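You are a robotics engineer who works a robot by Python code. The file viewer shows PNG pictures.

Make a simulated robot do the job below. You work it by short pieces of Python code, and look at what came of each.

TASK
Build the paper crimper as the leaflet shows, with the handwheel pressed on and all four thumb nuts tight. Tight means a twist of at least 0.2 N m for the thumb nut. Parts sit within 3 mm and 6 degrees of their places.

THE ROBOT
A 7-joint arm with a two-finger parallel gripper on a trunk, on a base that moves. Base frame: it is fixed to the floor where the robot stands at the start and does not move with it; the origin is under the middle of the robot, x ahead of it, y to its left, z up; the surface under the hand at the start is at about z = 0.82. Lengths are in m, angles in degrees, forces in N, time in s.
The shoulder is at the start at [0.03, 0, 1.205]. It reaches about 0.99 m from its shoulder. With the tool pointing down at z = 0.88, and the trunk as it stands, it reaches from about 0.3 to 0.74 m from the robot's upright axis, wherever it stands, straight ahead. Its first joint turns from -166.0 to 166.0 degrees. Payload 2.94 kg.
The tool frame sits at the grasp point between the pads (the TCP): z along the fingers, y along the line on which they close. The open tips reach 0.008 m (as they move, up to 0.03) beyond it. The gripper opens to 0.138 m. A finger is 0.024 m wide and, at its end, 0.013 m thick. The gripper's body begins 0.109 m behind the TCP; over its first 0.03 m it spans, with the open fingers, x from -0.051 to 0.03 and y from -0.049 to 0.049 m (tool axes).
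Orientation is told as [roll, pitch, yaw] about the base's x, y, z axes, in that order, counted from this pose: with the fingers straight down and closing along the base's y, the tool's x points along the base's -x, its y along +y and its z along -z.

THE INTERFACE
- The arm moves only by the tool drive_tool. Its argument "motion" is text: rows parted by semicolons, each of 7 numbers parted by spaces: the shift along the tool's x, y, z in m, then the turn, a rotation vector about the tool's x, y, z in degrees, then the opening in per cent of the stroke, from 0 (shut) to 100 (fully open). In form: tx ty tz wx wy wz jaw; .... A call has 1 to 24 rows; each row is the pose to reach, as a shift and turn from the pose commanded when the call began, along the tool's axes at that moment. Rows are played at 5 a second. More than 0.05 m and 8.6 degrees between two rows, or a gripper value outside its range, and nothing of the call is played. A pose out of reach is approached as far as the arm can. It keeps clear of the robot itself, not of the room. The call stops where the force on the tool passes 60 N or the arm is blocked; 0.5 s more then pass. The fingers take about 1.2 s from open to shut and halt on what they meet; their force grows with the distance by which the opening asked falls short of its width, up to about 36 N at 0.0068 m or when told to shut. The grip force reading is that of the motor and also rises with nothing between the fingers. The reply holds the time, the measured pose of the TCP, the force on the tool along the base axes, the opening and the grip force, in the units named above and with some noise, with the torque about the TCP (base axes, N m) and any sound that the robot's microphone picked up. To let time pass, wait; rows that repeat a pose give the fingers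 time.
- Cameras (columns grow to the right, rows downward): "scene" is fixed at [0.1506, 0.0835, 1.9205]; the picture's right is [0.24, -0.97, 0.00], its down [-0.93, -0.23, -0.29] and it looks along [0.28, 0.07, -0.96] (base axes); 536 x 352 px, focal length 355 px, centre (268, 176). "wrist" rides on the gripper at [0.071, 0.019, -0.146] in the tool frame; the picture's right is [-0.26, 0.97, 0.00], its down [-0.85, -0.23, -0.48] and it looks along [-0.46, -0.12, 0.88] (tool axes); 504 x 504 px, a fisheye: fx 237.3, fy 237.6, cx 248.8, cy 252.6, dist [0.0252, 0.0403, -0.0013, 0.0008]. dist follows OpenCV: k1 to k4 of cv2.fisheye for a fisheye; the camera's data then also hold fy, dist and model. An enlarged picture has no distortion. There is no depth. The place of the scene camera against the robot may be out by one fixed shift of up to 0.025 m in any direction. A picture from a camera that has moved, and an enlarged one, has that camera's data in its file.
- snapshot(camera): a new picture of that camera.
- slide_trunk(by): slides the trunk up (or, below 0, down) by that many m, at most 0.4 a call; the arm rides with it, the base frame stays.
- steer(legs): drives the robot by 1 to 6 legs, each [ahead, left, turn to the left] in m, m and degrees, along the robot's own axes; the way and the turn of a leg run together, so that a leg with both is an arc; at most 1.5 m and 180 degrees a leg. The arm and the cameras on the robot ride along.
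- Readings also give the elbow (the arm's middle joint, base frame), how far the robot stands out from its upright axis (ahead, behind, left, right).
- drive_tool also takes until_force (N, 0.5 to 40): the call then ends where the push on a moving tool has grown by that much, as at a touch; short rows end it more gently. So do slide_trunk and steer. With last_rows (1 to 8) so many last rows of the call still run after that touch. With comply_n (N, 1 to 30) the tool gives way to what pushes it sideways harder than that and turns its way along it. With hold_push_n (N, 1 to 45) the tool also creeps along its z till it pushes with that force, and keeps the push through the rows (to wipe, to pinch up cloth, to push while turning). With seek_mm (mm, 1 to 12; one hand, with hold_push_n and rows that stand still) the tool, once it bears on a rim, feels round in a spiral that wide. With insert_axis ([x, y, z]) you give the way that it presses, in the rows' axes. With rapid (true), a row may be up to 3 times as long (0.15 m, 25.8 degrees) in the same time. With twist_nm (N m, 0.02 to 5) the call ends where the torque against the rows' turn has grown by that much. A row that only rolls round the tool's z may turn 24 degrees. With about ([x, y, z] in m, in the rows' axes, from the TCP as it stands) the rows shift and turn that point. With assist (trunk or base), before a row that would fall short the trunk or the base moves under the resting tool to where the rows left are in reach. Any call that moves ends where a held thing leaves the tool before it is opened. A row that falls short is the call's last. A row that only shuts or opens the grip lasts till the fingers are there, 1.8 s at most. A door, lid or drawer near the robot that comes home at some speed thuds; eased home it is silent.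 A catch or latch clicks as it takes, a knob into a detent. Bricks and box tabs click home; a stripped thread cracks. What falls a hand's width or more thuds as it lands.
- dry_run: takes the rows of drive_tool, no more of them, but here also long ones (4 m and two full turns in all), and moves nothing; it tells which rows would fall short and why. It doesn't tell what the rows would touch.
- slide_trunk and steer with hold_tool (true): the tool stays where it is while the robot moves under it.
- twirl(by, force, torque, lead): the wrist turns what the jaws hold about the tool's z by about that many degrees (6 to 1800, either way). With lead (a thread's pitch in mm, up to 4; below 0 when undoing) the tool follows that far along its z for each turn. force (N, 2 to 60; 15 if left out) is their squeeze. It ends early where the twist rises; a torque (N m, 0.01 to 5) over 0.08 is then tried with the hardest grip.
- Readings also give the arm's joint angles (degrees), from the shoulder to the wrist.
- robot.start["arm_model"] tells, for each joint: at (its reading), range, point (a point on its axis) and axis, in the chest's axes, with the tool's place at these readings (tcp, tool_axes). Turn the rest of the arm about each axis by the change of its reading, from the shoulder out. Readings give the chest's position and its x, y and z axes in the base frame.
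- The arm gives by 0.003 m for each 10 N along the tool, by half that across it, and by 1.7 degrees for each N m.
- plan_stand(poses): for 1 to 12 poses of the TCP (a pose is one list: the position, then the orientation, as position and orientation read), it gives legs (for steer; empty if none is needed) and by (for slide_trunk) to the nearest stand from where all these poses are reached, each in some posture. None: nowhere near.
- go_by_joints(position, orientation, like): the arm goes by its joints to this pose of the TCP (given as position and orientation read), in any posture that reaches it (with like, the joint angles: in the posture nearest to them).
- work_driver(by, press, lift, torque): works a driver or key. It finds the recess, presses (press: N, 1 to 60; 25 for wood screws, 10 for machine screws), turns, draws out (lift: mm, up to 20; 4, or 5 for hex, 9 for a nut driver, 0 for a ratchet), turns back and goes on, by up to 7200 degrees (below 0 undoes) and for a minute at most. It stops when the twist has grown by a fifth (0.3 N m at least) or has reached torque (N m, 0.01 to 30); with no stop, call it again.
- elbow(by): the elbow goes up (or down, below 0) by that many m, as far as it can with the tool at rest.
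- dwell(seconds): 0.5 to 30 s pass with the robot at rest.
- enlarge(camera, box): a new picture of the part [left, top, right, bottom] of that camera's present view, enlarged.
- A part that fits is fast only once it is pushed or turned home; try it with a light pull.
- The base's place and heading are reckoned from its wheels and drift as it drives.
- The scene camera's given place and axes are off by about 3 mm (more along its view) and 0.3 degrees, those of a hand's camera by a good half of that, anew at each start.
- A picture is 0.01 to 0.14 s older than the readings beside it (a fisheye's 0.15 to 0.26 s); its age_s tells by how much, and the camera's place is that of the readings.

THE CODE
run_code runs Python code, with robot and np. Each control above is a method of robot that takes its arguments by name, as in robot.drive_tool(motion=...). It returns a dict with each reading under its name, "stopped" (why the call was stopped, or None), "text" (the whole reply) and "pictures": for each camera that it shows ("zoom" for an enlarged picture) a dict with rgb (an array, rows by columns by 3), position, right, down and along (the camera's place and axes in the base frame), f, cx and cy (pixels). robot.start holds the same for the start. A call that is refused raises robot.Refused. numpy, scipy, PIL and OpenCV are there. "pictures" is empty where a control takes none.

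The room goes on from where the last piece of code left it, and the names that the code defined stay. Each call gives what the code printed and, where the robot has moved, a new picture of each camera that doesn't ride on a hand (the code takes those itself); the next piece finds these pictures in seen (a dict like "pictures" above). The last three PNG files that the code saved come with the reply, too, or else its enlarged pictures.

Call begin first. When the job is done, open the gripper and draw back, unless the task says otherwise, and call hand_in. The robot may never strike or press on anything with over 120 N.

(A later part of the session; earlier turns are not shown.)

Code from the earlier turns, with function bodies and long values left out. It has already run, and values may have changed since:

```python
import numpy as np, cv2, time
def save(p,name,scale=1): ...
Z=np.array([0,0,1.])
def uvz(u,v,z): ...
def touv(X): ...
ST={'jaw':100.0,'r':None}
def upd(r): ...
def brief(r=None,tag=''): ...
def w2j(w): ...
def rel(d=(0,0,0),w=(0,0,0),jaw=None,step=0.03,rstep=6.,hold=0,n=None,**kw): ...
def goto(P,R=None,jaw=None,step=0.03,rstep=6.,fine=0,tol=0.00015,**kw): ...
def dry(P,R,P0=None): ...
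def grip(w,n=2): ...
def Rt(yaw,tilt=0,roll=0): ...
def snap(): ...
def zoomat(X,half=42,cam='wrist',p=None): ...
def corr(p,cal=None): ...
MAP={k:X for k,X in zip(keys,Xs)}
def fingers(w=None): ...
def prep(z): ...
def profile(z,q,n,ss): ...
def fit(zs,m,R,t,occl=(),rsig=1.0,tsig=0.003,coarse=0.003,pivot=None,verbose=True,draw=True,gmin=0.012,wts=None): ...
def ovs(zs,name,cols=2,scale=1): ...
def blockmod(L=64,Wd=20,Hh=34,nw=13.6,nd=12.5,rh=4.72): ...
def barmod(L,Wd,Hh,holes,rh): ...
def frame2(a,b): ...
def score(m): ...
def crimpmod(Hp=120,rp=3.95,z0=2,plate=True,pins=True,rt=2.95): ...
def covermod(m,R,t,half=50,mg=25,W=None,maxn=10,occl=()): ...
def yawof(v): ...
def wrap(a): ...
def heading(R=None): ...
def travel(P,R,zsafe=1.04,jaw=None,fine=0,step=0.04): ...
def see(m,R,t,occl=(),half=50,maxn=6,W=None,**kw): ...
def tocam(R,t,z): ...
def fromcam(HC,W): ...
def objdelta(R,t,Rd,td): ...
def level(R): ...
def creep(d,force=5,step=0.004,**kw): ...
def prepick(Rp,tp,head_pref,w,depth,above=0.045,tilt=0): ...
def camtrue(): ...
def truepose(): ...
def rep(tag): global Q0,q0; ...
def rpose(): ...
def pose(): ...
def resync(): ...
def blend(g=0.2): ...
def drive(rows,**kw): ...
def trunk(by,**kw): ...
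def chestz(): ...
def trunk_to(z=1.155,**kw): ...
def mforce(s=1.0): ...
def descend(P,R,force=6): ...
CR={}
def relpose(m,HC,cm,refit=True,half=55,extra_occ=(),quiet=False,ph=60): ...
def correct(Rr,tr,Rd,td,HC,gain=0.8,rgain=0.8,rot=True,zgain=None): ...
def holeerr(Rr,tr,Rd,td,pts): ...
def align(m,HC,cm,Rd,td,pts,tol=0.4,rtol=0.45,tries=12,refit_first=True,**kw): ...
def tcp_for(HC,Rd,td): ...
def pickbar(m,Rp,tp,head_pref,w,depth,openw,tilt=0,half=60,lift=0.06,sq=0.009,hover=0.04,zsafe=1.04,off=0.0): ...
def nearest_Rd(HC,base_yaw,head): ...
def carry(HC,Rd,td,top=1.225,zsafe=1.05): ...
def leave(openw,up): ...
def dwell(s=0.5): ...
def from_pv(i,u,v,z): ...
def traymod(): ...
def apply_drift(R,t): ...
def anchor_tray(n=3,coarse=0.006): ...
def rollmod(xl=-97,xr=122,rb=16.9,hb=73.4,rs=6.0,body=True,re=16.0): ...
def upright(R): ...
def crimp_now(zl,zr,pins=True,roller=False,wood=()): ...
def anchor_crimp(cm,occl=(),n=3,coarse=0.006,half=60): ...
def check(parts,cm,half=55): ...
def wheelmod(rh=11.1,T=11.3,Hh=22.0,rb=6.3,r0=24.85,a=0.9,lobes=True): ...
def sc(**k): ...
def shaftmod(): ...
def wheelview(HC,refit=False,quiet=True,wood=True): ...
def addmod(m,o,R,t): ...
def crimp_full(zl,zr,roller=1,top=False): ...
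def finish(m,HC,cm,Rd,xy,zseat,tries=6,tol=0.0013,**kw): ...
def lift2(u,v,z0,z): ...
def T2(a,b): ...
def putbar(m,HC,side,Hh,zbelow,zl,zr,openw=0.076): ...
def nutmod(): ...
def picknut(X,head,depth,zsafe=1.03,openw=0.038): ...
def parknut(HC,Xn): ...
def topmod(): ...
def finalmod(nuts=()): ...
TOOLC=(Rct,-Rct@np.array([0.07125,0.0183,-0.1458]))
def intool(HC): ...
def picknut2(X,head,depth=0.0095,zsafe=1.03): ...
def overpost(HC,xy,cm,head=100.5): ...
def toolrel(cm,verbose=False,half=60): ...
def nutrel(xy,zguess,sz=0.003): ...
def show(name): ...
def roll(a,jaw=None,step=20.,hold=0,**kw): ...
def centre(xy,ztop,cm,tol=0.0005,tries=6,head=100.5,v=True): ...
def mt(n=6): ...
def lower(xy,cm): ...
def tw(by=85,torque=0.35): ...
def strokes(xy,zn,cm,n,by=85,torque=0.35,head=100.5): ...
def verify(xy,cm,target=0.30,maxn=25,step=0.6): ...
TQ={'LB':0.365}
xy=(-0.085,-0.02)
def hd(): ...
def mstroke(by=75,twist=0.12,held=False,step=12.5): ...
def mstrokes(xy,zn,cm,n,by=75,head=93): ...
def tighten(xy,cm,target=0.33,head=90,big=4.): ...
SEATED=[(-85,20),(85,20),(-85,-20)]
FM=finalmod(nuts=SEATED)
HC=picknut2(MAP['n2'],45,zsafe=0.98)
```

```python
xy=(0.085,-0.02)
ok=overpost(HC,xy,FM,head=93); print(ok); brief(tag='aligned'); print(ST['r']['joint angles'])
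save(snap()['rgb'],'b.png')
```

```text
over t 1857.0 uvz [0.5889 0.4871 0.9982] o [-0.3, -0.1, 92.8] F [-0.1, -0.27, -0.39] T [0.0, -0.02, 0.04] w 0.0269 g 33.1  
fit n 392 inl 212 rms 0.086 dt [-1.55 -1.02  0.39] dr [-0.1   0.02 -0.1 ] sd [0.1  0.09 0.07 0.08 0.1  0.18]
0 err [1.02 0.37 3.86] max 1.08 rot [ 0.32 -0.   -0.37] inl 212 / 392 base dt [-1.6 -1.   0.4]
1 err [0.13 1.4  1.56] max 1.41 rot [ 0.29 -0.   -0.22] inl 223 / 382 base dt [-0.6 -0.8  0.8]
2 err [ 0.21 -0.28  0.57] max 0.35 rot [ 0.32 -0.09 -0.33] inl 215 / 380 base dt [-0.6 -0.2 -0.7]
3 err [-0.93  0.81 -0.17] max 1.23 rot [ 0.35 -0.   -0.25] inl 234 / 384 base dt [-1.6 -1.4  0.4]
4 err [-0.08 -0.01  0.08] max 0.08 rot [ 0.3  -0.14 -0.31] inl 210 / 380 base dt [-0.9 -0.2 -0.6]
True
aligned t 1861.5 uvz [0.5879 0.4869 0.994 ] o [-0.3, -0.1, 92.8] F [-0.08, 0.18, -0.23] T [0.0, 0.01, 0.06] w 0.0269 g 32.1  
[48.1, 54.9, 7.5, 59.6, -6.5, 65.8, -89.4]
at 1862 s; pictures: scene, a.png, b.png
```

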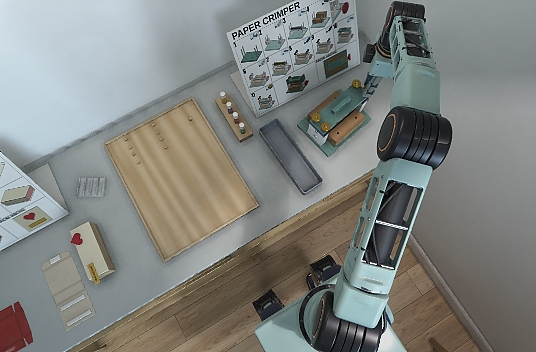

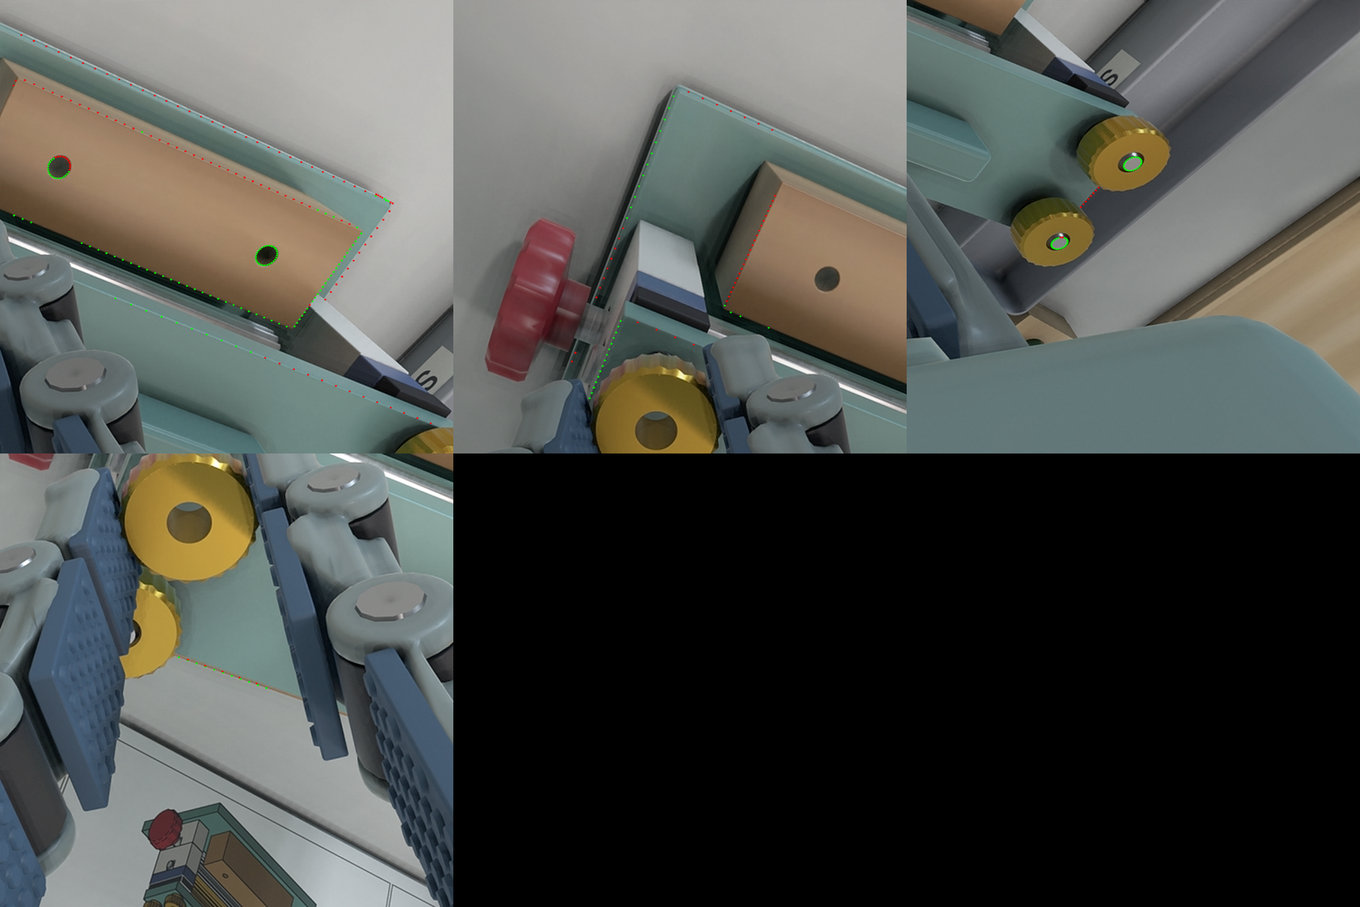

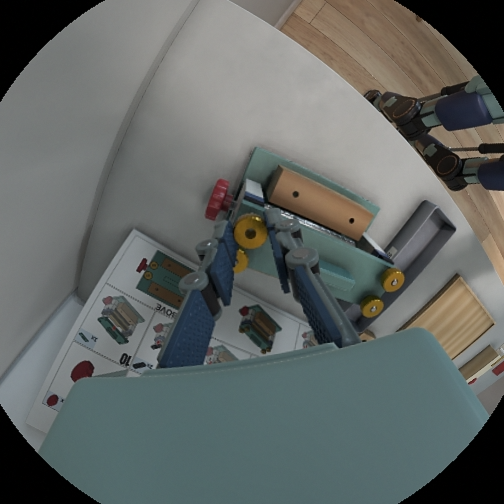

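```python
q,ok=lower(xy,FM); print(ok,nutrel(xy,q[2],0.0014)); save(CR['nz']['rgb'],'b.png')
```

```text
step1 None [ 0.01  0.01 -0.16] [ 85.4  -19.95 132.24]
step2 the force on the tool changed by as much as was asked; the commanded pose is now the measured one [-0.48  0.07 -0.34] [ 84.73 -19.59 125.31]
True (array([ 0.085 , -0.02  ,  0.1239]), 74, 111)
at 1866 s; pictures: scene, b.png
```

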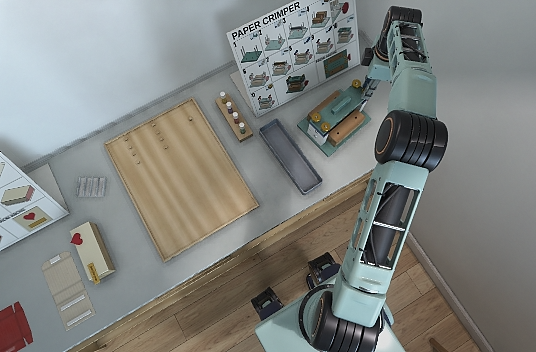

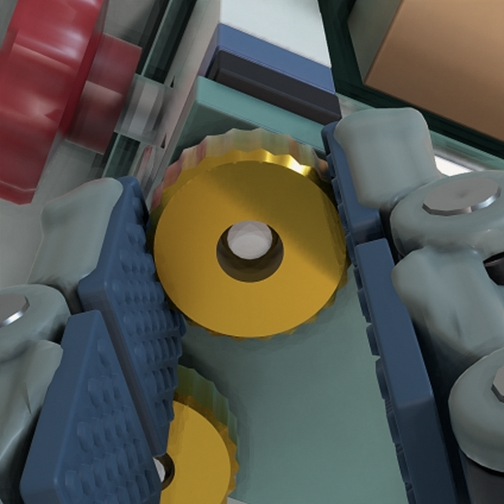

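```python
trunk(-0.0012); print(mforce(0.8))
d,st=mstroke(held=True,twist=0.15)
if not st: zn,done=mstrokes(xy,0.1242,FM,8)
save(CR['nz']['rgb'],'b.png')
```

```text
[-0.09 -0.14  2.27]
    rolled 75.1  F [2.8 0.1 2.2] T [0.02, -0.09, 0.03] w 0.0257 g 34.7 
0 nut top 123.84 120 138 cr [0.5    0.4913 0.8362] -34.71    rolled 75.1  F [ 1.3 -2.7  2.2] T [0.02, -0.01, 0.04] w 0.0273 g 20.0 
1 nut top 123.59 120 138 cr [0.5001 0.4913 0.8362] -34.68    rolled 75.0  F [ 0.  -1.1  0.1] T [0.01, 0.0, -0.05] w 0.027 g 20.6 
2 nut top 123.21 119 138 cr [0.4994 0.4903 0.8362] -34.7    rolled 75.0  F [ 1.7 -2.6  2.4] T [0.0, 0.01, 0.05] w 0.0255 g 14.0 
3 nut top 123.05 117 138 cr [0.5004 0.4921 0.8353] -34.68    rolled 75.0  F [4.3 0.5 1.4] T [0.01, -0.11, 0.07] w 0.0269 g 21.0 
4 nut top 122.78 124 138 cr [0.4993 0.4904 0.8353] -34.72    rolled 75.0  F [ 0.1  0.  -0.1] T [0.04, -0.01, -0.02] w 0.0272 g 20.7 
5 nut top 122.64 121 138 cr [0.5007 0.4915 0.8369] -34.74    rolled 75.0  F [ 0.2 -0.3  0.3] T [0.01, 0.01, -0.03] w 0.0254 g 14.1 
6 nut top 122.38 117 138 cr [0.5    0.4915 0.8371] -34.75    rolled 75.0  F [-0.2 -0.3 -2.6] T [-0.03, 0.0, -0.05] w 0.0278 g 20.8 
7 nut top 122.14 119 138 cr [0.5007 0.4911 0.8363] -34.68    rolled 75.0  F [-0.2  0.3 -2.1] T [-0.01, -0.01, -0.02] w 0.0273 g 20.6
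at 1927 s; pictures: scene, b.png
```

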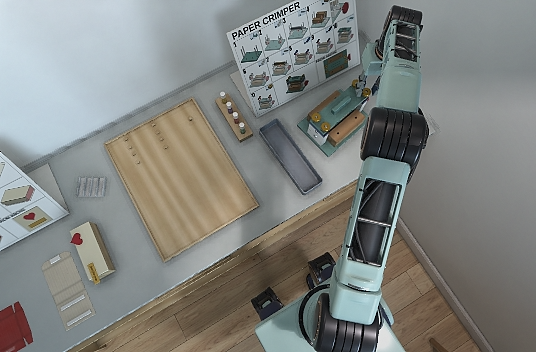

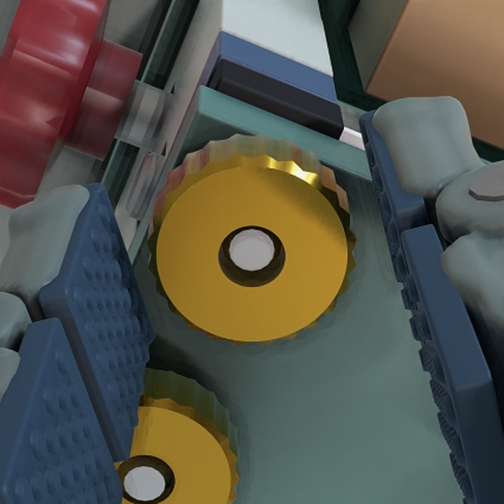

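```python
zn,done=mstrokes(xy,zn,FM,10); print(done)
save(CR['nz']['rgb'],'b.png')
```

```text
0 nut top 121.78 118 138 cr [0.5008 0.4911 0.8365] -34.68    rolled 75.0  F [ 0.2 -0.1  2.4] T [0.01, 0.04, -0.04] w 0.0257 g 14.1 
1 nut top 121.49 120 137 cr [0.5005 0.491  0.8379] -34.69    rolled 75.0  F [1.6 2.5 0. ] T [0.01, -0.04, -0.01] w 0.0273 g 20.6 
2 nut top 121.00 118 138 cr [0.4993 0.4903 0.8357] -34.72    rolled 75.1  F [-2.6 -0.5 -0.2] T [-0.02, 0.02, 0.0] w 0.0257 g 15.2 
3 nut top 120.94 123 138 cr [0.4999 0.4907 0.8364] -34.74    rolled 75.0  F [ 0.8 -2.6 -0.2] T [0.0, 0.02, 0.03] w 0.0273 g 20.6 
4 nut top 120.76 120 138 cr [0.5004 0.4904 0.8359] -34.7    rolled 75.0  F [ 1.2 -1.  -0.3] T [-0.01, -0.03, -0.05] w 0.0269 g 18.7 
5 nut top 119.53 97 138 cr [0.4996 0.4909 0.8367] -34.65    rolled 75.0  F [ 3.3 -2.4  0.1] T [-0.08, -0.04, 0.03] w 0.0257 g 14.0 
6 nut top 120.64 120 138 cr [0.5005 0.4893 0.8363] -34.64    rolled 75.0  F [ 3.4 -0.8 -0.3] T [-0.01, -0.08, 0.03] w 0.0273 g 21.0 
7 nut top 118.90 85 138 cr [0.4997 0.4904 0.8363] -34.65    rolled 75.0  F [-0.2 -0.2  0.4] T [-0.01, -0.01, 0.01] w 0.0259 g 14.9 
8 nut top 119.78 117 138 cr [0.4998 0.4905 0.837 ] -34.66    rolled 75.0  F [2.3 0.3 0.3] T [0.01, -0.08, 0.02] w 0.0271 g 20.4 
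9 nut top 118.94 73 138 cr [0.4988 0.4916 0.835 ] -34.68    rolled 74.9  F [ 3.2 -0.9  0.3] T [0.02, -0.1, 0.01] w 0.0256 g 15.1 
False
at 2001 s; pictures: scene, b.png
```

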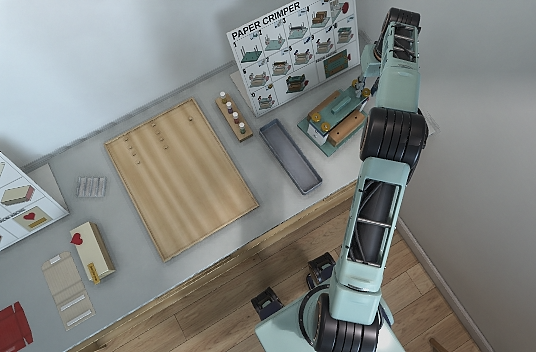

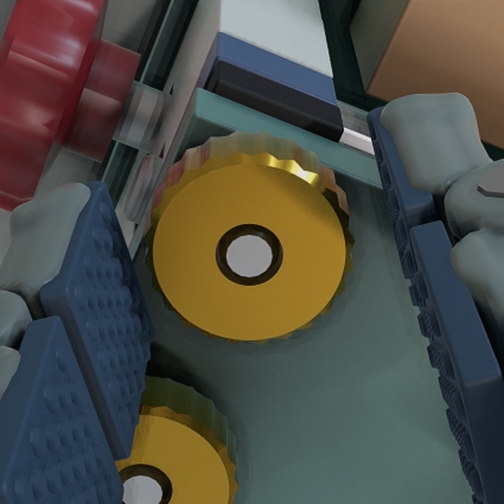

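```python
TQ['RF']=tighten(xy,FM,head=92,big=5.)
```

```text
nut top 119.29578188915383 119 138
gripped [-0.015 -0.087  0.008] [2.5 0.1 0.1] 0.0279
0 turned 0.8 91.2 [0.025 0.068 0.023] [3.6 0.3 0.2] 0.0279 
1 turned 1.6 90.4 [-0.04   0.023  0.038] [0.4 0.2 0.1] 0.0279 
2 turned 6.6 85.5 [-0.06   0.068  0.038] [ 3.2 -1.4 -0.1] 0.0279 
3 turned 11.6 80.1 [0.    0.093 0.033] [ 3.1 -0.8 -0. ] 0.0279 
4 turned 16.6 75.3 [0.02  0.083 0.028] [ 3.2 -1.  -0.1] 0.0279 
5 turned 21.6 70.3 [0.035 0.013 0.023] [ 3.1 -1.1 -0.1] 0.0279 
6 turned 26.6 65.6 [0.01  0.063 0.018] [ 3.3 -1.8 -0.3] 0.0279 
7 turned 31.6 60.2 [0.035 0.058 0.048] [ 3.3 -0.7 -0.1] 0.0279 
8 turned 36.6 55.1 [-0.01   0.023  0.028] [ 3.3 -1.3  0. ] 0.0279 
9 turned 41.6 50.1 [0.045 0.078 0.038] [ 2.9 -1.2 -0. ] 0.0279 
10 turned 46.6 45.5 [0.05  0.043 0.028] [ 3.  -1.5 -0.1] 0.0279 
11 turned 51.6 40.1 [-0.02   0.043  0.003] [ 1.3 -2.3  0.2] 0.0272 
12 turned 56.6 35.1 [-0.04   0.033  0.038] [ 0.9 -2.9 -0.1] 0.0272 
13 turned 61.6 30.5 [-0.005  0.003  0.033] [ 1.2 -2.9 -0. ] 0.0272 
14 turned 66.6 25.4 [-0.035  0.003  0.018] [ 1.5 -2.8  0.2] 0.0272 
15 turned 71.6 20.1 [-0.025 -0.002  0.033] [ 1.3 -2.4  0.2] 0.0272 
out of room
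steady [-0.007  0.016  0.038]
open t 2035.1 uvz [0.588  0.4871 0.9748] o [0.1, -0.2, 20.7] F [-0.04, -0.07, -0.15] T [-0.01, 0.01, 0.03] w 0.0352 g 0.0  
crimper [0.4999 0.4913 0.8355] -34.67 (array([ 0.085 , -0.02  ,  0.1194]), 104, 138)
at 2035 s; pictures: scene, a.png
```

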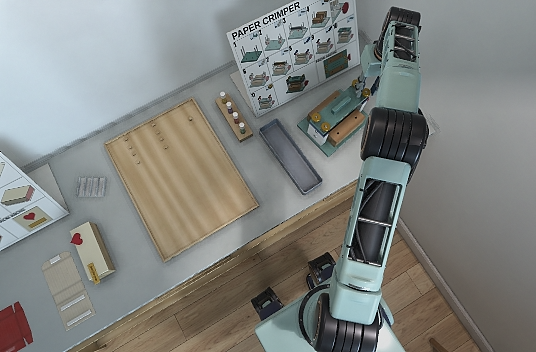

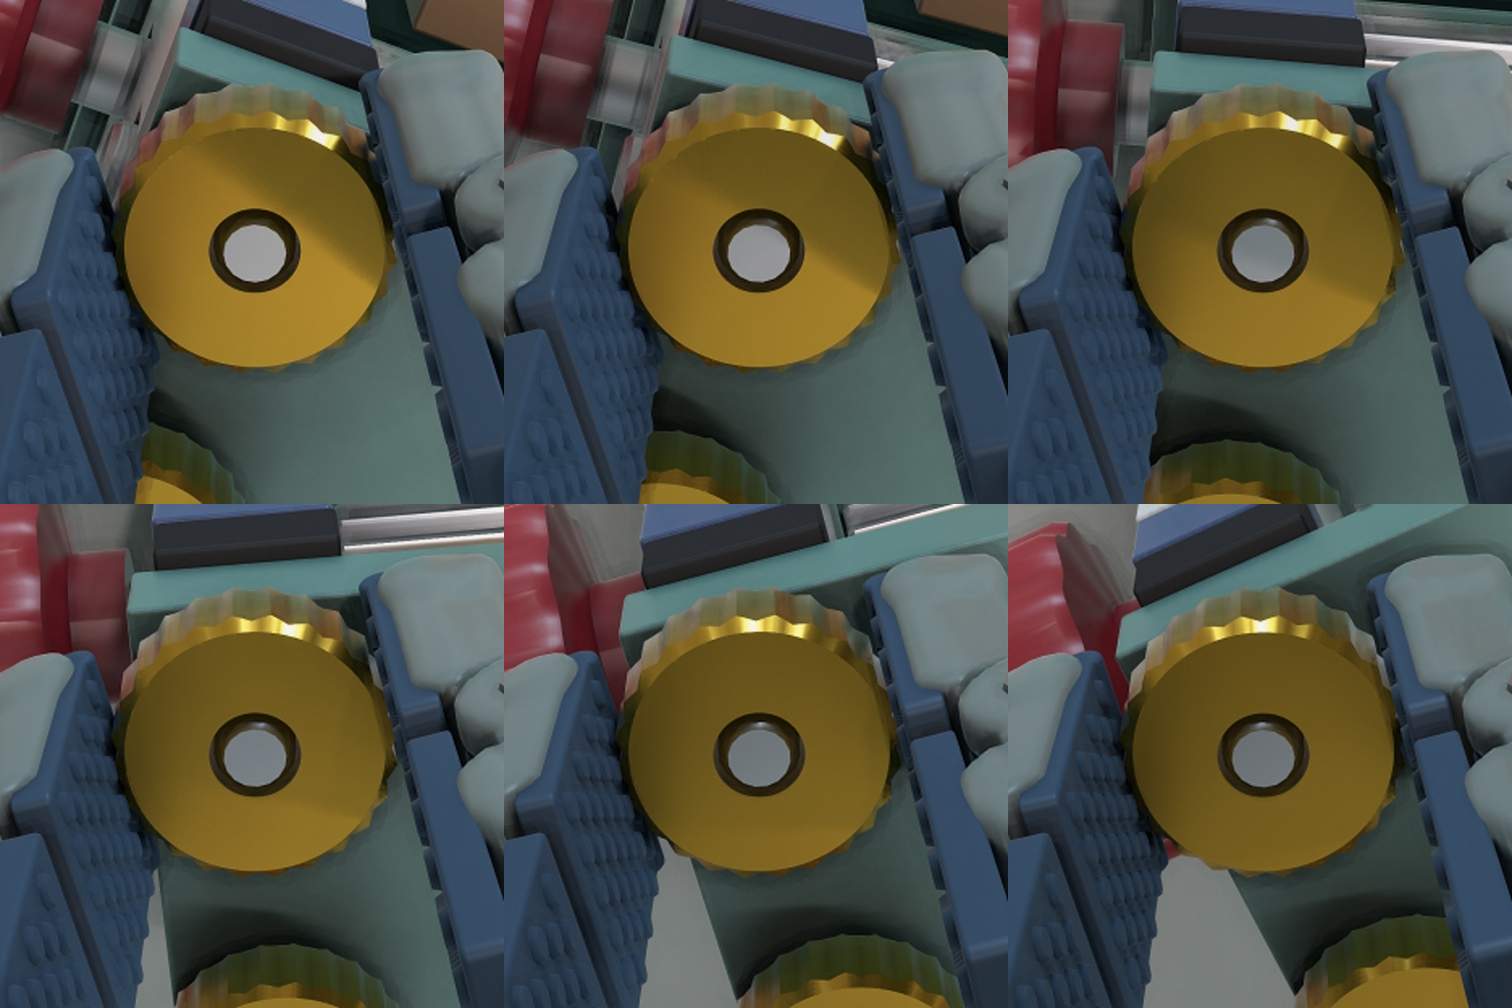

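```python
for rep in range(2):
    TQ['RF']=tighten(xy,FM,head=92,big=5.)
    if TQ['RF']>0.28: break
print(TQ)
```

```text
nut top 119.00161730774346 122 138
gripped [-0.032 -0.02  -0.02 ] [ 2.2 -0.1  0.1] 0.0265
0 turned 0.8 91.3 [ 0.013  0.    -0.01 ] [0.3 0.4 0.4] 0.0265 
1 turned 1.6 90.4 [-0.007  0.045  0.   ] [-0.6  0.1 -3. ] 0.0265 
2 turned 6.6 85.3 [-0.012  0.03   0.06 ] [-1.  -0.3 -0.7] 0.0257 
3 turned 11.6 80.8 [0.023 0.02  0.025] [ 2.2  0.8 -0.4] 0.0257 
4 turned 16.6 75.6 [0.013 0.025 0.035] [ 3.   0.7 -2.1] 0.0257 
5 turned 21.6 70.5 [0.018 0.03  0.09 ] [ 2.7  0.8 -0.5] 0.0257 
6 turned 26.6 65.5 [-0.037  0.035  0.085] [ 3.  -0.1 -0.6] 0.0257 
7 turned 31.6 60.5 [0.008 0.025 0.065] [ 3.   1.2 -0.5] 0.0257 
8 turned 36.6 55.5 [-0.007  0.01   0.09 ] [ 3.2 -0.8 -0.3] 0.0257 
9 turned 41.6 50.5 [-0.002 -0.055  0.065] [ 4.6  1.1 -2.5] 0.0257 
10 turned 46.6 45.5 [0.008 0.015 0.08 ] [ 3.   0.3 -2. ] 0.0257 
11 turned 51.6 40.4 [-0.007  0.     0.09 ] [ 2.7  0.9 -1.9] 0.0257 
12 turned 56.6 35.5 [ 0.048 -0.07   0.09 ] [ 5.4 -0.4 -2.4] 0.0257 
13 turned 61.6 30.5 [-0.002 -0.06   0.09 ] [ 3.  -1.3 -0.3] 0.0257 
14 turned 66.6 25.7 [-0.007 -0.055  0.09 ] [ 3.2 -0.2 -2.1] 0.0257 
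15 turned 71.6 20.6 [ 0.033 -0.145  0.115] [ 5.4 -1.4 -2.3] 0.0257 
out of room
steady [ 0.013 -0.137  0.09 ]
open t 2071.2 uvz [0.587  0.4873 0.9757] o [0.0, -0.3, 20.5] F [0.06, 0.3, 0.1] T [0.03, 0.06, 0.0] w 0.035 g 0.0  
crimper [0.5001 0.4905 0.8361] -34.65 (array([ 0.085 , -0.02  ,  0.1192]), 107, 138)
nut top 118.07502060333812 90 138
gripped [-0.002 -0.068 -0.002] [ 2.  -0.1  0.2] 0.0277
0 turned 0.8 91.3 [0.003 0.022 0.098] [ 1.4 -1.9  0.5] 0.0277 
1 turned 1.6 90.4 [-0.042 -0.028  0.098] [ 1.2 -1.9  0.2] 0.0277 
2 turned 6.6 85.4 [ 0.013 -0.078  0.093] [ 0.7 -0.4  0.1] 0.0277 
3 turned 11.6 80.6 [-0.002 -0.023  0.028] [0.5 0.  0.1] 0.0273 
4 turned 16.6 75.3 [ 0.038 -0.063  0.018] [2.5 0.1 0.2] 0.027 
5 turned 21.6 70.0 [ 0.028 -0.063 -0.067] [2.8 0.4 0.1] 0.0265 
6 turned 26.6 65.6 [-0.067 -0.043  0.103] [ 1.2 -2.4  0.2] 0.0254 
7 turned 31.6 60.6 [-0.007 -0.073  0.098] [ 3.6 -1.1  0.1] 0.0254 
8 turned 36.6 55.4 [-0.092 -0.113  0.138] [ 3.1 -2.2 -0. ] 0.0254 
9 turned 41.6 50.3 [-0.027 -0.083  0.118] [ 3.2 -1.9 -0. ] 0.0254 
10 turned 46.6 45.6 [ 0.013 -0.058  0.143] [ 3.2 -1.7  0.1] 0.0254 
11 turned 51.6 40.3 [ 0.028 -0.043  0.148] [ 3.6 -1.4  0.3] 0.0254 
12 turned 56.6 35.6 [ 0.018 -0.083  0.113] [ 3.3 -1.7  0.1] 0.0254 
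13 turned 61.6 30.5 [ 0.023 -0.053  0.128] [ 3.2 -1.9  0.1] 0.026 
14 turned 66.6 25.7 [-0.012 -0.043  0.143] [ 1.3 -2.2 -0.2] 0.026 
15 turned 71.6 20.5 [ 0.028 -0.083  0.148] [ 3.1 -2.4 -0.1] 0.026 
out of room
steady [ 0.031 -0.098  0.116]
open t 2105.4 uvz [0.5878 0.4881 0.9742] o [0.1, 0.1, 20.5] F [0.14, -0.24, -0.04] T [0.04, -0.03, -0.02] w 0.0346 g 0.1  
crimper [0.5002 0.4908 0.8368] -34.64 (array([ 0.085 , -0.02  ,  0.1192]), 106, 138)
{'LB': 0.365, 'RB': np.float64(0.3691666666666667), 'LF': np.float64(0.355), 'RF': np.float64(0.11583333333333334)}
at 2105 s; pictures: scene, a.png
```

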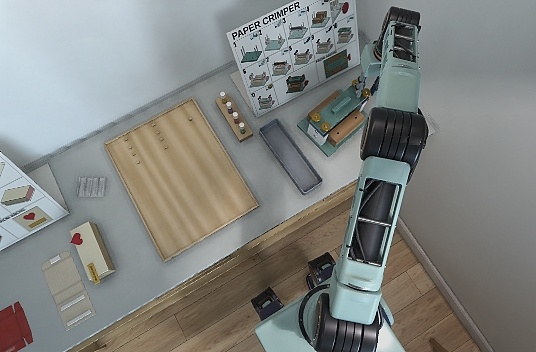

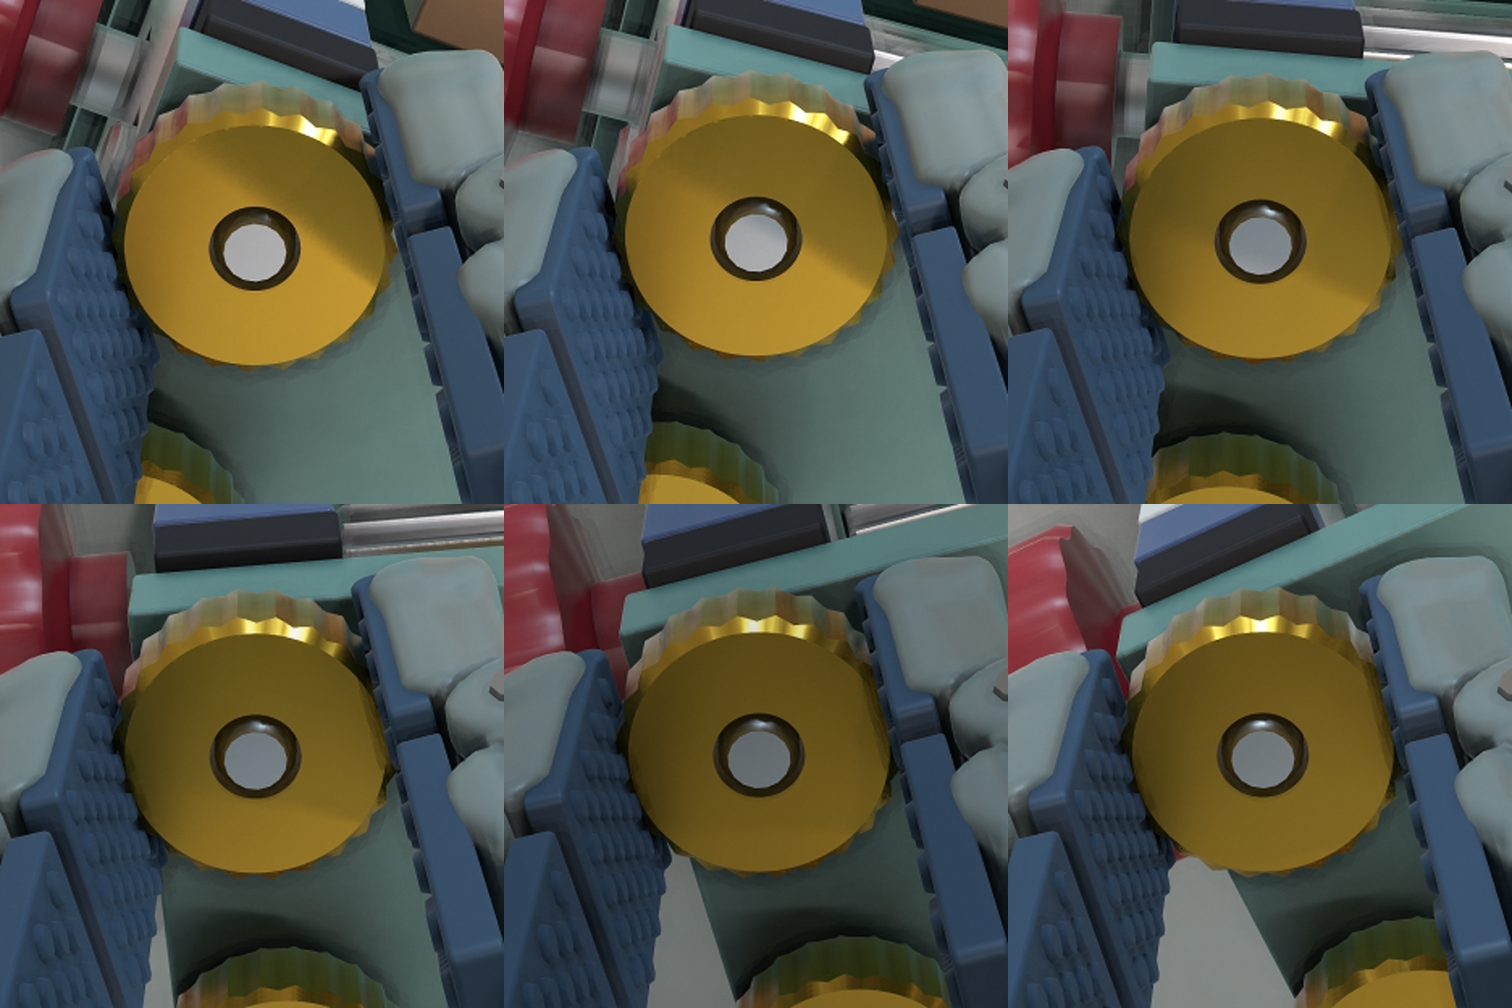

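```python
for rep in range(3):
    TQ['RF']=tighten(xy,FM,head=hd()+45,big=4.)
    if TQ['RF']>0.28: break
print(TQ)
```

```text
nut top 118.96333788339335 121 139
gripped [ 0.015 -0.018  0.053] [2.9 0.3 0.2] 0.0256
0 turned 0.8 65.1 [0.01  0.012 0.168] [3.4 0.1 0. ] 0.0256 
1 turned 1.6 64.4 [-0.01  -0.038  0.168] [ 3.   0.4 -0.2] 0.0256 
2 turned 5.6 60.4 [ 0.035 -0.023  0.198] [3.1 1.4 0. ] 0.0261 
3 turned 9.6 56.3 [-0.055 -0.103  0.173] [ 2.6  0.7 -0.2] 0.0261 
4 turned 13.6 52.3 [0.01  0.027 0.208] [ 3.   0.5 -0.1] 0.0261 
5 turned 17.6 48.6 [-0.015 -0.058  0.168] [3.1 0.1 0. ] 0.0261 
6 turned 21.6 44.2 [-0.02  -0.083  0.203] [ 3.8 -0.6  0.2] 0.0261 
7 turned 25.6 40.1 [ 0.005 -0.033  0.238] [ 3.5 -1.2 -0.1] 0.0261 
8 turned 29.6 36.6 [ 0.    -0.038  0.213] [ 3.4 -1.3 -0.1] 0.0261 
9 turned 33.6 32.7 [ 0.03  -0.063  0.218] [ 3.  -1.5  0.3] 0.0261 
10 turned 37.6 28.3 [ 0.02  -0.043  0.268] [ 3.5 -1.3  0.1] 0.0261 
11 turned 41.6 24.2 [-0.05  -0.048  0.238] [ 3.1 -1.3 -0.1] 0.0261 
12 turned 45.6 20.3 [-0.02   0.027  0.193] [ 0.6 -2.4 -0.2] 0.0263 
out of room
steady [-0.015  0.012  0.171]
open t 2135.6 uvz [0.5869 0.4878 0.9762] o [-0.2, -0.1, 20.8] F [0.15, 0.26, 0.27] T [-0.04, 0.02, 0.02] w 0.0353 g 0.2  
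crimper [0.4993 0.4898 0.8369] -34.69 (array([ 0.085 , -0.02  ,  0.1191]), 102, 138)
nut top 118.77407614418163 117 139
gripped [ 0.022 -0.028  0.082] [ 1.2 -0.4 -0. ] 0.0263
0 turned 0.8 65.1 [-0.018 -0.028  0.187] [ 1.  -2.1  0.2] 0.0263 
1 turned 1.6 64.4 [-0.023 -0.033  0.182] [ 1.6 -2.2 -0. ] 0.0263 
2 turned 5.6 60.6 [ 0.027 -0.078  0.192] [4.7 0.5 0.1] 0.0268 
3 turned 9.6 56.1 [ 0.092 -0.018  0.147] [ 2.9 -0.5  1.9] 0.0272 
4 turned 13.6 52.3 [ 0.002 -0.003  0.162] [ 2.  -1.4  2. ] 0.0277 
5 turned 17.6 48.5 [-0.008 -0.073  0.132] [ 3.8 -2.1  0.4] 0.0277 
6 turned 21.6 44.3 [-0.048 -0.043  0.157] [ 1.5 -2.2  0.7] 0.0277 
7 turned 25.6 40.4 [-0.008 -0.018  0.037] [ 0.9 -0.4  0. ] 0.0277 
8 turned 29.6 35.8 [ 0.047  0.047 -0.038] [-1.3  2.3 -2.4] 0.027 
9 turned 33.6 32.2 [-0.043 -0.018 -0.038] [-0.2 -1.3 -2.1] 0.0269 
10 turned 37.6 27.8 [ 0.017  0.032 -0.148] [-0.3 -0.2  0.2] 0.0259 
11 turned 41.6 24.3 [-0.048 -0.063  0.167] [ 0.8  0.2 -2.2] 0.0255 
12 turned 45.6 20.6 [-0.073 -0.058  0.217] [ 1.5 -1.9  0.2] 0.026 
out of room
steady [-0.061 -0.048  0.159]
open t 2166.7 uvz [0.5872 0.4854 0.9758] o [-0.2, -0.3, 20.5] F [0.07, 0.1, 0.17] T [-0.02, 0.01, -0.03] w 0.0349 g 0.0  
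crimper [0.4989 0.4913 0.8378] -34.72 (array([ 0.085, -0.02 ,  0.119]), 103, 138)
nut top 118.7428398530349 117 139
gripped [-0.027 -0.045  0.158] [ 2.1 -0.8  0.1] 0.0261
0 turned 0.8 65.0 [ 0.013 -0.035  0.208] [ 0.5 -0.5  0.3] 0.0261 
1 turned 1.6 64.3 [-0.012  0.01   0.213] [ 0.  -0.2 -0.2] 0.0261 
2 turned 5.6 60.5 [0.038 0.01  0.258] [-0.1 -0.3  0.1] 0.0264 
3 turned 9.6 56.4 [0.018 0.005 0.258] [0.4 0.3 0.4] 0.0268 
4 turned 13.6 52.2 [0.013 0.04  0.208] [-0.  -0.1  0.4] 0.027 
5 turned 17.6 48.5 [ 0.013 -0.055  0.223] [ 2.2 -0.4  0. ] 0.027 
6 turned 21.6 44.4 [-0.027 -0.04   0.168] [ 1.3 -2.   2.1] 0.0275 
7 turned 25.6 40.3 [ 0.018 -0.005  0.183] [ 2.3 -2.   0.8] 0.0275 
8 turned 29.6 36.2 [-0.052 -0.02   0.113] [ 2.1 -2.6  1. ] 0.0275 
9 turned 33.6 31.9 [-0.037 -0.015  0.023] [ 2.  -2.3  1.1] 0.0271 
10 turned 37.6 27.8 [-0.017 -0.075  0.023] [ 3.6 -2.   0.3] 0.0267 
11 turned 41.6 23.8 [-0.022 -0.005 -0.047] [ 1.8 -2.1  1. ] 0.0263 
12 turned 45.6 19.8 [-0.022  0.01   0.013] [ 1.5 -2.4  0.5] 0.0255 
out of room
steady [ 0.006 -0.017 -0.032]
open t 2197.9 uvz [0.5862 0.4869 0.9746] o [0.1, -0.2, 20.5] F [0.17, -0.55, 0.43] T [0.02, 0.0, -0.03] w 0.0354 g 0.1  
crimper [0.4992 0.4898 0.8358] -34.7 (array([ 0.085 , -0.02  ,  0.1189]), 105, 138)
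{'LB': 0.365, 'RB': np.float64(0.3691666666666667), 'LF': np.float64(0.355), 'RF': np.float64(-0.03166666666666666)}
at 2198 s; pictures: scene, a.png
```

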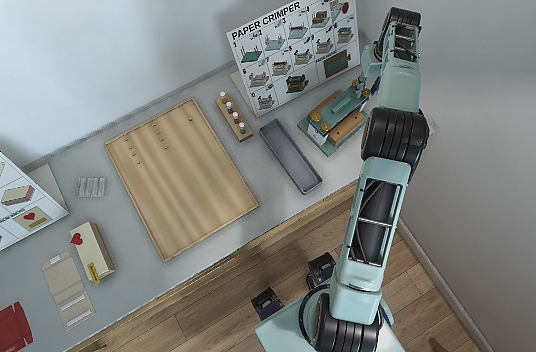

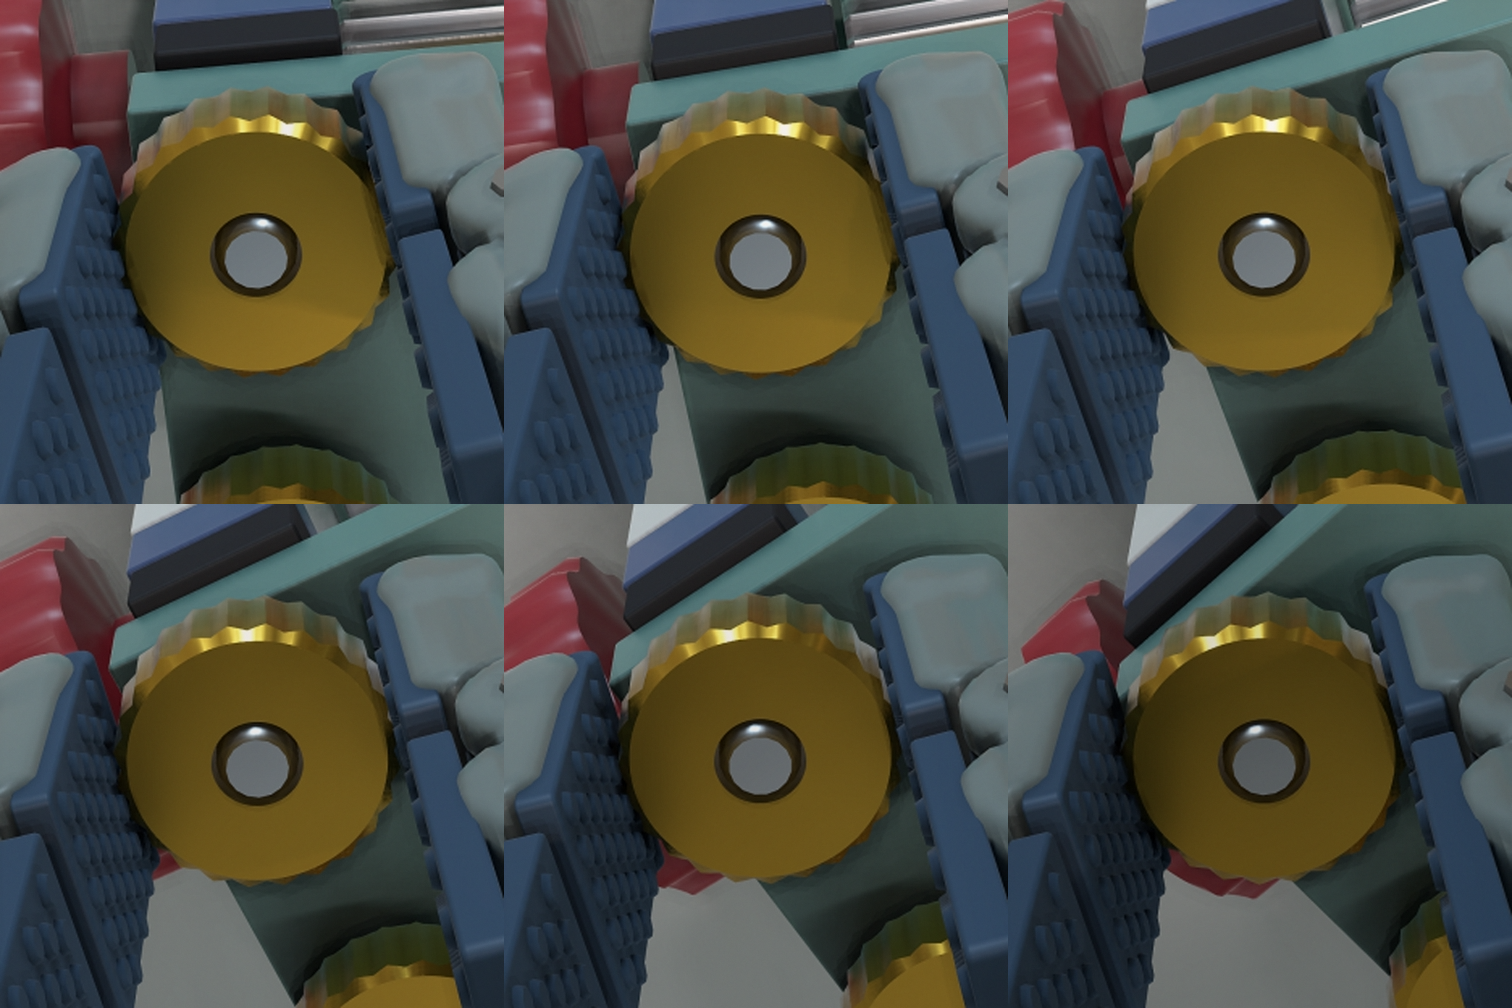

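```python
roll(65-hd(),step=15,hold=1); centre(xy,0.1188,FM,tol=0.0005,v=False); print(nutrel(xy,0.119,0.0007))
r=upd(robot.twirl(by=40,lead=1.25,torque=0.35,force=40)); resync(); ST['jaw']=w2j(0.036); print(r['text'])
dwell(0.5); Rr,pt=toolrel(FM); Rc,tc,i=CR['last']; print('crimper',touv(tc).round(4),round(yawof(Rc[:,0]),2),nutrel(xy,0.119,0.0007)); save(CR['nz']['rgb'],'b.png')
```

```text
(array([ 0.085 , -0.02  ,  0.1185]), 117, 139)
t: 2209.8
position: [0.759, -0.071, 0.9746]
orientation: [0.1, -0.2, 61.9]
wrist_force: [0.5, 0.0, -0.2]
mean force: [-0.11, -0.05, 0.23]
wrist_torque: [0.02, 0.01, 0.0]
gripper_width: 0.0386
finger_force: 0.1
joint angles: [45.7, 55.2, 2.7, 59.9, -2.3, 64.9, -60.7]
elbow: [0.4267, -0.0803, 1.3644]
trunk travel left (down, up): [-0.406, 0.047]
robot x, y, heading: [0.0937, -0.0917, 44.7]
stands out: [0.546, 0.283, 0.283, 0.507]
chest position: [0.092, -0.0944, 1.1844]
chest axes: [[0.7136, 0.7006, 0.0], [-0.7006, 0.7136, 0.0], [0.0, 0.0, 1.0]]
fingers rolled: 1.0
strokes: 2
stopped: the twist at the wrist rose to the torque asked for
crimper [0.501  0.4919 0.8364] -34.72 (array([ 0.085 , -0.02  ,  0.1189]), 114, 138)
at 2210 s; pictures: scene, b.png
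```

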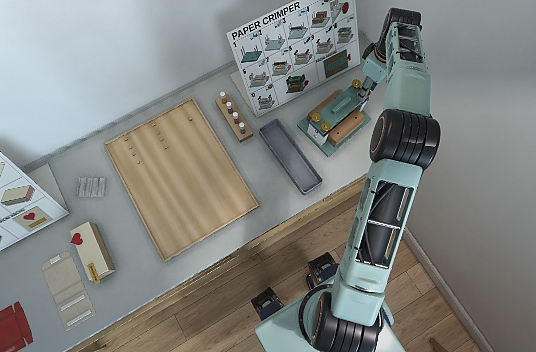

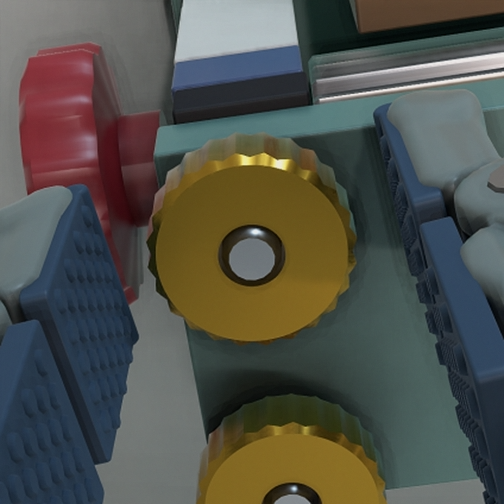

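```python
def static(xy,cm,target=0.30,maxn=8,step=0.6,cen=True):
    if cen: centre(xy,0.1188,cm,tol=0.0005,v=False)
    T0,F0=mt(3); grip(0.017,3); T1,F1=mt(2); print('head',round(hd(),1),'gripped',(T1-T0).round(3),F1.round(1),ST['r']['gripper_width']); tot=0
    for k in range(maxn):
        roll(-step,hold=1); tot+=step; T,F=mt(3); print(k,'turned %.1f'%tot,ST['r']['orientation'][2],(T-T0).round(3),F.round(1),ST['r']['gripper_width'])
        if T[2]-T0[2]>target: break
    T,F=mt(6); print('steady',(T-T0).round(3),ST['r']['gripper_width'])
    roll(0.4,hold=1); grip(0.035,3); dwell(); brief(tag='open')
    return T[2]-T0[2]
roll(66-hd(),hold=1)
TQ['RF']=static(xy,FM); save(snap()['rgb'],'a.png')
```

```text
head 66.0 gripped [ 0.022 -0.017 -0.055] [ 0.5 -0.   0.1] 0.026
0 turned 0.6 65.3 [ 0.043 -0.027  0.003] [2.8 0.3 1.8] 0.026
1 turned 1.2 64.8 [ 0.037 -0.003  0.01 ] [ 0.3 -0.4  0.3] 0.0258
2 turned 1.8 64.2 [0.04  0.013 0.077] [2.6 0.2 1.8] 0.0258
3 turned 2.4 64.0 [0.037 0.023 0.133] [ 0.2 -0.2  0.3] 0.0258
4 turned 3.0 63.3 [0.017 0.017 0.187] [ 0.2 -0.2 -0. ] 0.0258
5 turned 3.6 62.5 [ 0.003 -0.003  0.197] [ 0.  -0.3 -0.1] 0.0258
6 turned 4.2 62.3 [ 0.   -0.    0.21] [ 0.3 -0.3  0. ] 0.0258
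7 turned 4.8 61.5 [0.037 0.01  0.173] [-0.   0.1  0.3] 0.0258
steady [0.025 0.013 0.16 ] 0.0258
open t 2236.3 uvz [0.5887 0.4878 0.9748] o [-0.1, -0.4, 61.5] F [-0.46, 0.1, 0.38] T [-0.02, -0.01, 0.01] w 0.0348 g 0.0
at 2236 s; pictures: scene, a.png
```

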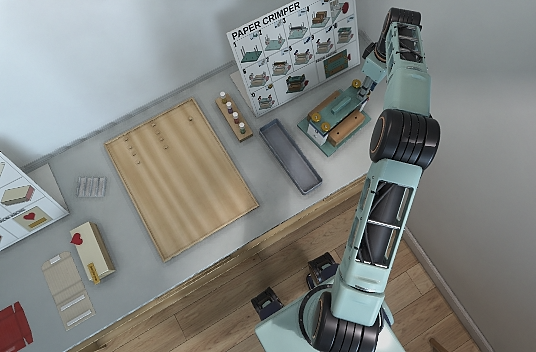

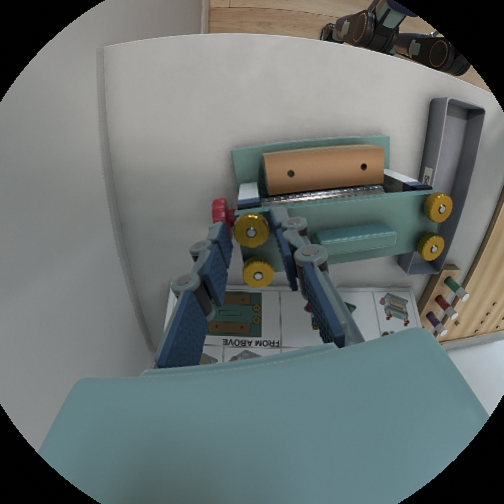

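```python
roll(63.5-hd(),hold=1); centre(xy,0.1186,FM,tol=0.0005,v=False)
T0,F0=mt(3); grip(0.0,4); T1,F1=mt(2); print('head',round(hd(),1),'gripped',(T1-T0).round(3),F1.round(1),ST['r']['gripper_width'],ST['r']['finger_force'])
for k in range(4):
    r=roll(-10,step=2.5,twist_nm=0.4); print(' end',r['wrist_torque'],r['stopped'],r.get('sound',''))
    T,F=mt(2); print(k,'head',ST['r']['orientation'][2],(T-T0).round(3),F.round(1),ST['r']['gripper_width'],ST['r']['finger_force'])
    if r['stopped'] or T[2]-T0[2]>0.3 or ST['r']['gripper_width']>0.0272: break
T,F=mt(4); print('steady',(T-T0).round(3),ST['r']['gripper_width']); save(snap()['rgb'],'a.png')
```

```text
head 63.3 gripped [ 0.005  0.042 -0.058] [0.4 0.4 0.4] 0.0258 35.7
 end [-0.01, -0.02, -0.1] stopped in row 3: the torque grew by the amount asked; the commanded pose is now the measured one 
0 head 60.6 [ 0.01   0.017 -0.028] [-0.3 -0.4 -0. ] 0.0258 36.3
steady [0.008 0.032 0.014] 0.0258
at 2246 s; pictures: scene, a.png
```

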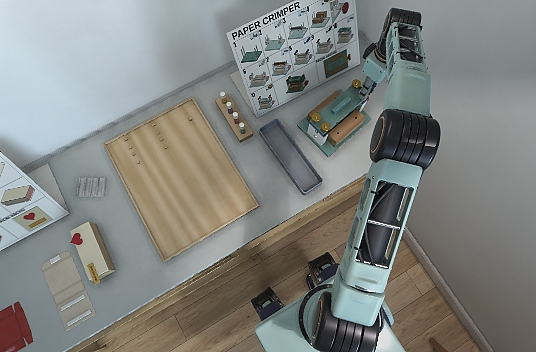

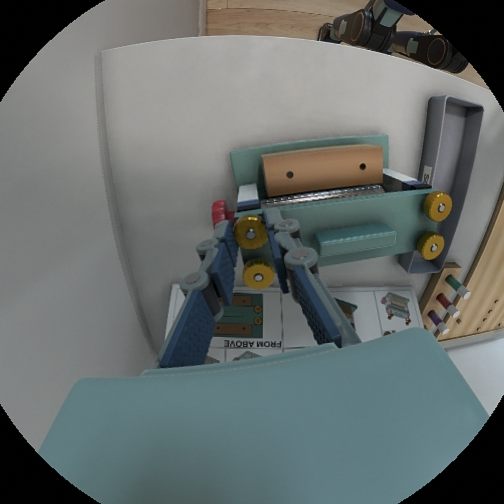

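```python
tot=0
for k in range(12):
    r=roll(-1.0,hold=1); tot+=1; t_=r['wrist_torque'][2]; T,F=mt(2); print(k,'turned',tot,ST['r']['orientation'][2],'first',t_,(T-T0).round(3),F.round(1),ST['r']['gripper_width'],ST['r']['finger_force'])
    if T[2]-T0[2]>0.33 or ST['r']['gripper_width']>0.0270: break
T,F=mt(6); print('steady',(T-T0).round(3),ST['r']['gripper_width'])
```

```text
0 turned 1 59.9 first 0.31 [0.015 0.017 0.237] [ 0.1 -0.4  0.1] 0.0258 36.1
1 turned 2 59.2 first 0.39 [ 0.01  -0.018  0.217] [ 0.  -0.1  0.2] 0.0258 35.9
2 turned 3 57.9 first 0.4 [-0.04   0.007  0.252] [-2.  -1.8  0.1] 0.0262 36.0
3 turned 4 57.2 first 0.37 [-0.035  0.002  0.217] [ 0.4 -2.4 -0.1] 0.0262 36.0
4 turned 5 56.0 first 0.43 [0.    0.017 0.252] [-0.3 -1.2  0. ] 0.0262 35.6
5 turned 6 55.1 first 0.43 [0.015 0.027 0.262] [ 0.9 -2.5 -0. ] 0.0262 35.9
6 turned 7 54.1 first 0.43 [0.06  0.027 0.262] [ 1.4 -2.6 -0.1] 0.0262 36.4
7 turned 8 53.0 first 0.27 [0.03  0.032 0.207] [-0.4 -0.6 -0.3] 0.0262 35.7
8 turned 9 52.2 first 0.44 [0.01  0.002 0.257] [-1.2 -0.6 -2.6] 0.0262 35.5
9 turned 10 51.0 first 0.45 [0.02  0.062 0.237] [-0.9 -0.2 -3.3] 0.0262 35.8
10 turned 11 50.5 first 0.34 [0.065 0.042 0.232] [-1.6 -0.3 -2.9] 0.0262 36.1
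11 turned 12 49.2 first 0.46 [0.04  0.047 0.252] [-1.7 -0.5 -0.1] 0.0262 35.8
steady [0.07  0.055 0.197] 0.0262
at 2268 s; pictures: scene
```

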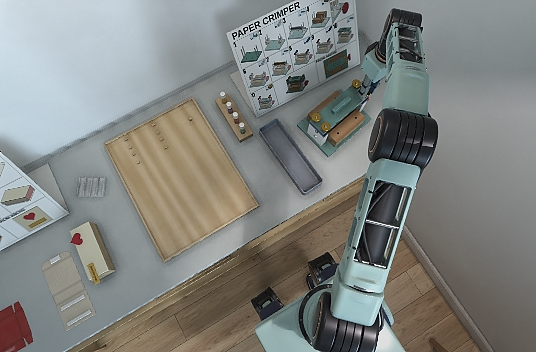

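```python
def inch(T0,step=1.2,n=24,target=0.33):
    for k in range(n):
        if hd()-step<17: print('out of room'); return 'room'
        r=roll(-step,hold=1); t_=r['wrist_torque'][2]; T,F=mt(2); print(k,ST['r']['orientation'][2],'first',t_,(T-T0).round(3),F.round(1),ST['r']['gripper_width'],r.get('sound',''))
        if T[2]-T0[2]>target or t_>0.6: return 'firm'
        if ST['r']['gripper_width']>0.0271: return 'slip'
    return 'n'
res=inch(T0); T,F=mt(6); print(res,'steady',(T-T0).round(3),ST['r']['gripper_width'])
```

```text
0 47.9 first 0.4 [-0.03  -0.008  0.272] [-1.2 -0.1 -2.4] 0.0262 
1 46.8 first 0.46 [-0.065  0.007  0.282] [-1.2 -0.5 -0.1] 0.0262 
2 45.6 first 0.47 [0.04  0.047 0.257] [-1.2 -0.2 -2.5] 0.0262 
3 44.4 first 0.5 [-0.02   0.032  0.292] [-1.2  0.1 -3.1] 0.0262 
4 43.2 first 0.46 [0.085 0.032 0.277] [-1.6 -0.5 -0.6] 0.0262 
5 42.1 first 0.48 [-0.04  -0.013  0.307] [-0.9  0.1 -0.2] 0.0262 
6 40.9 first 0.47 [-0.01   0.032  0.307] [-0.8  0.2 -2.8] 0.0262 
7 39.6 first 0.46 [-0.035 -0.003  0.342] [-1.6 -0.1 -0.2] 0.0262 
firm steady [-0.035  0.01   0.205] 0.0262
at 2283 s; pictures: scene
```

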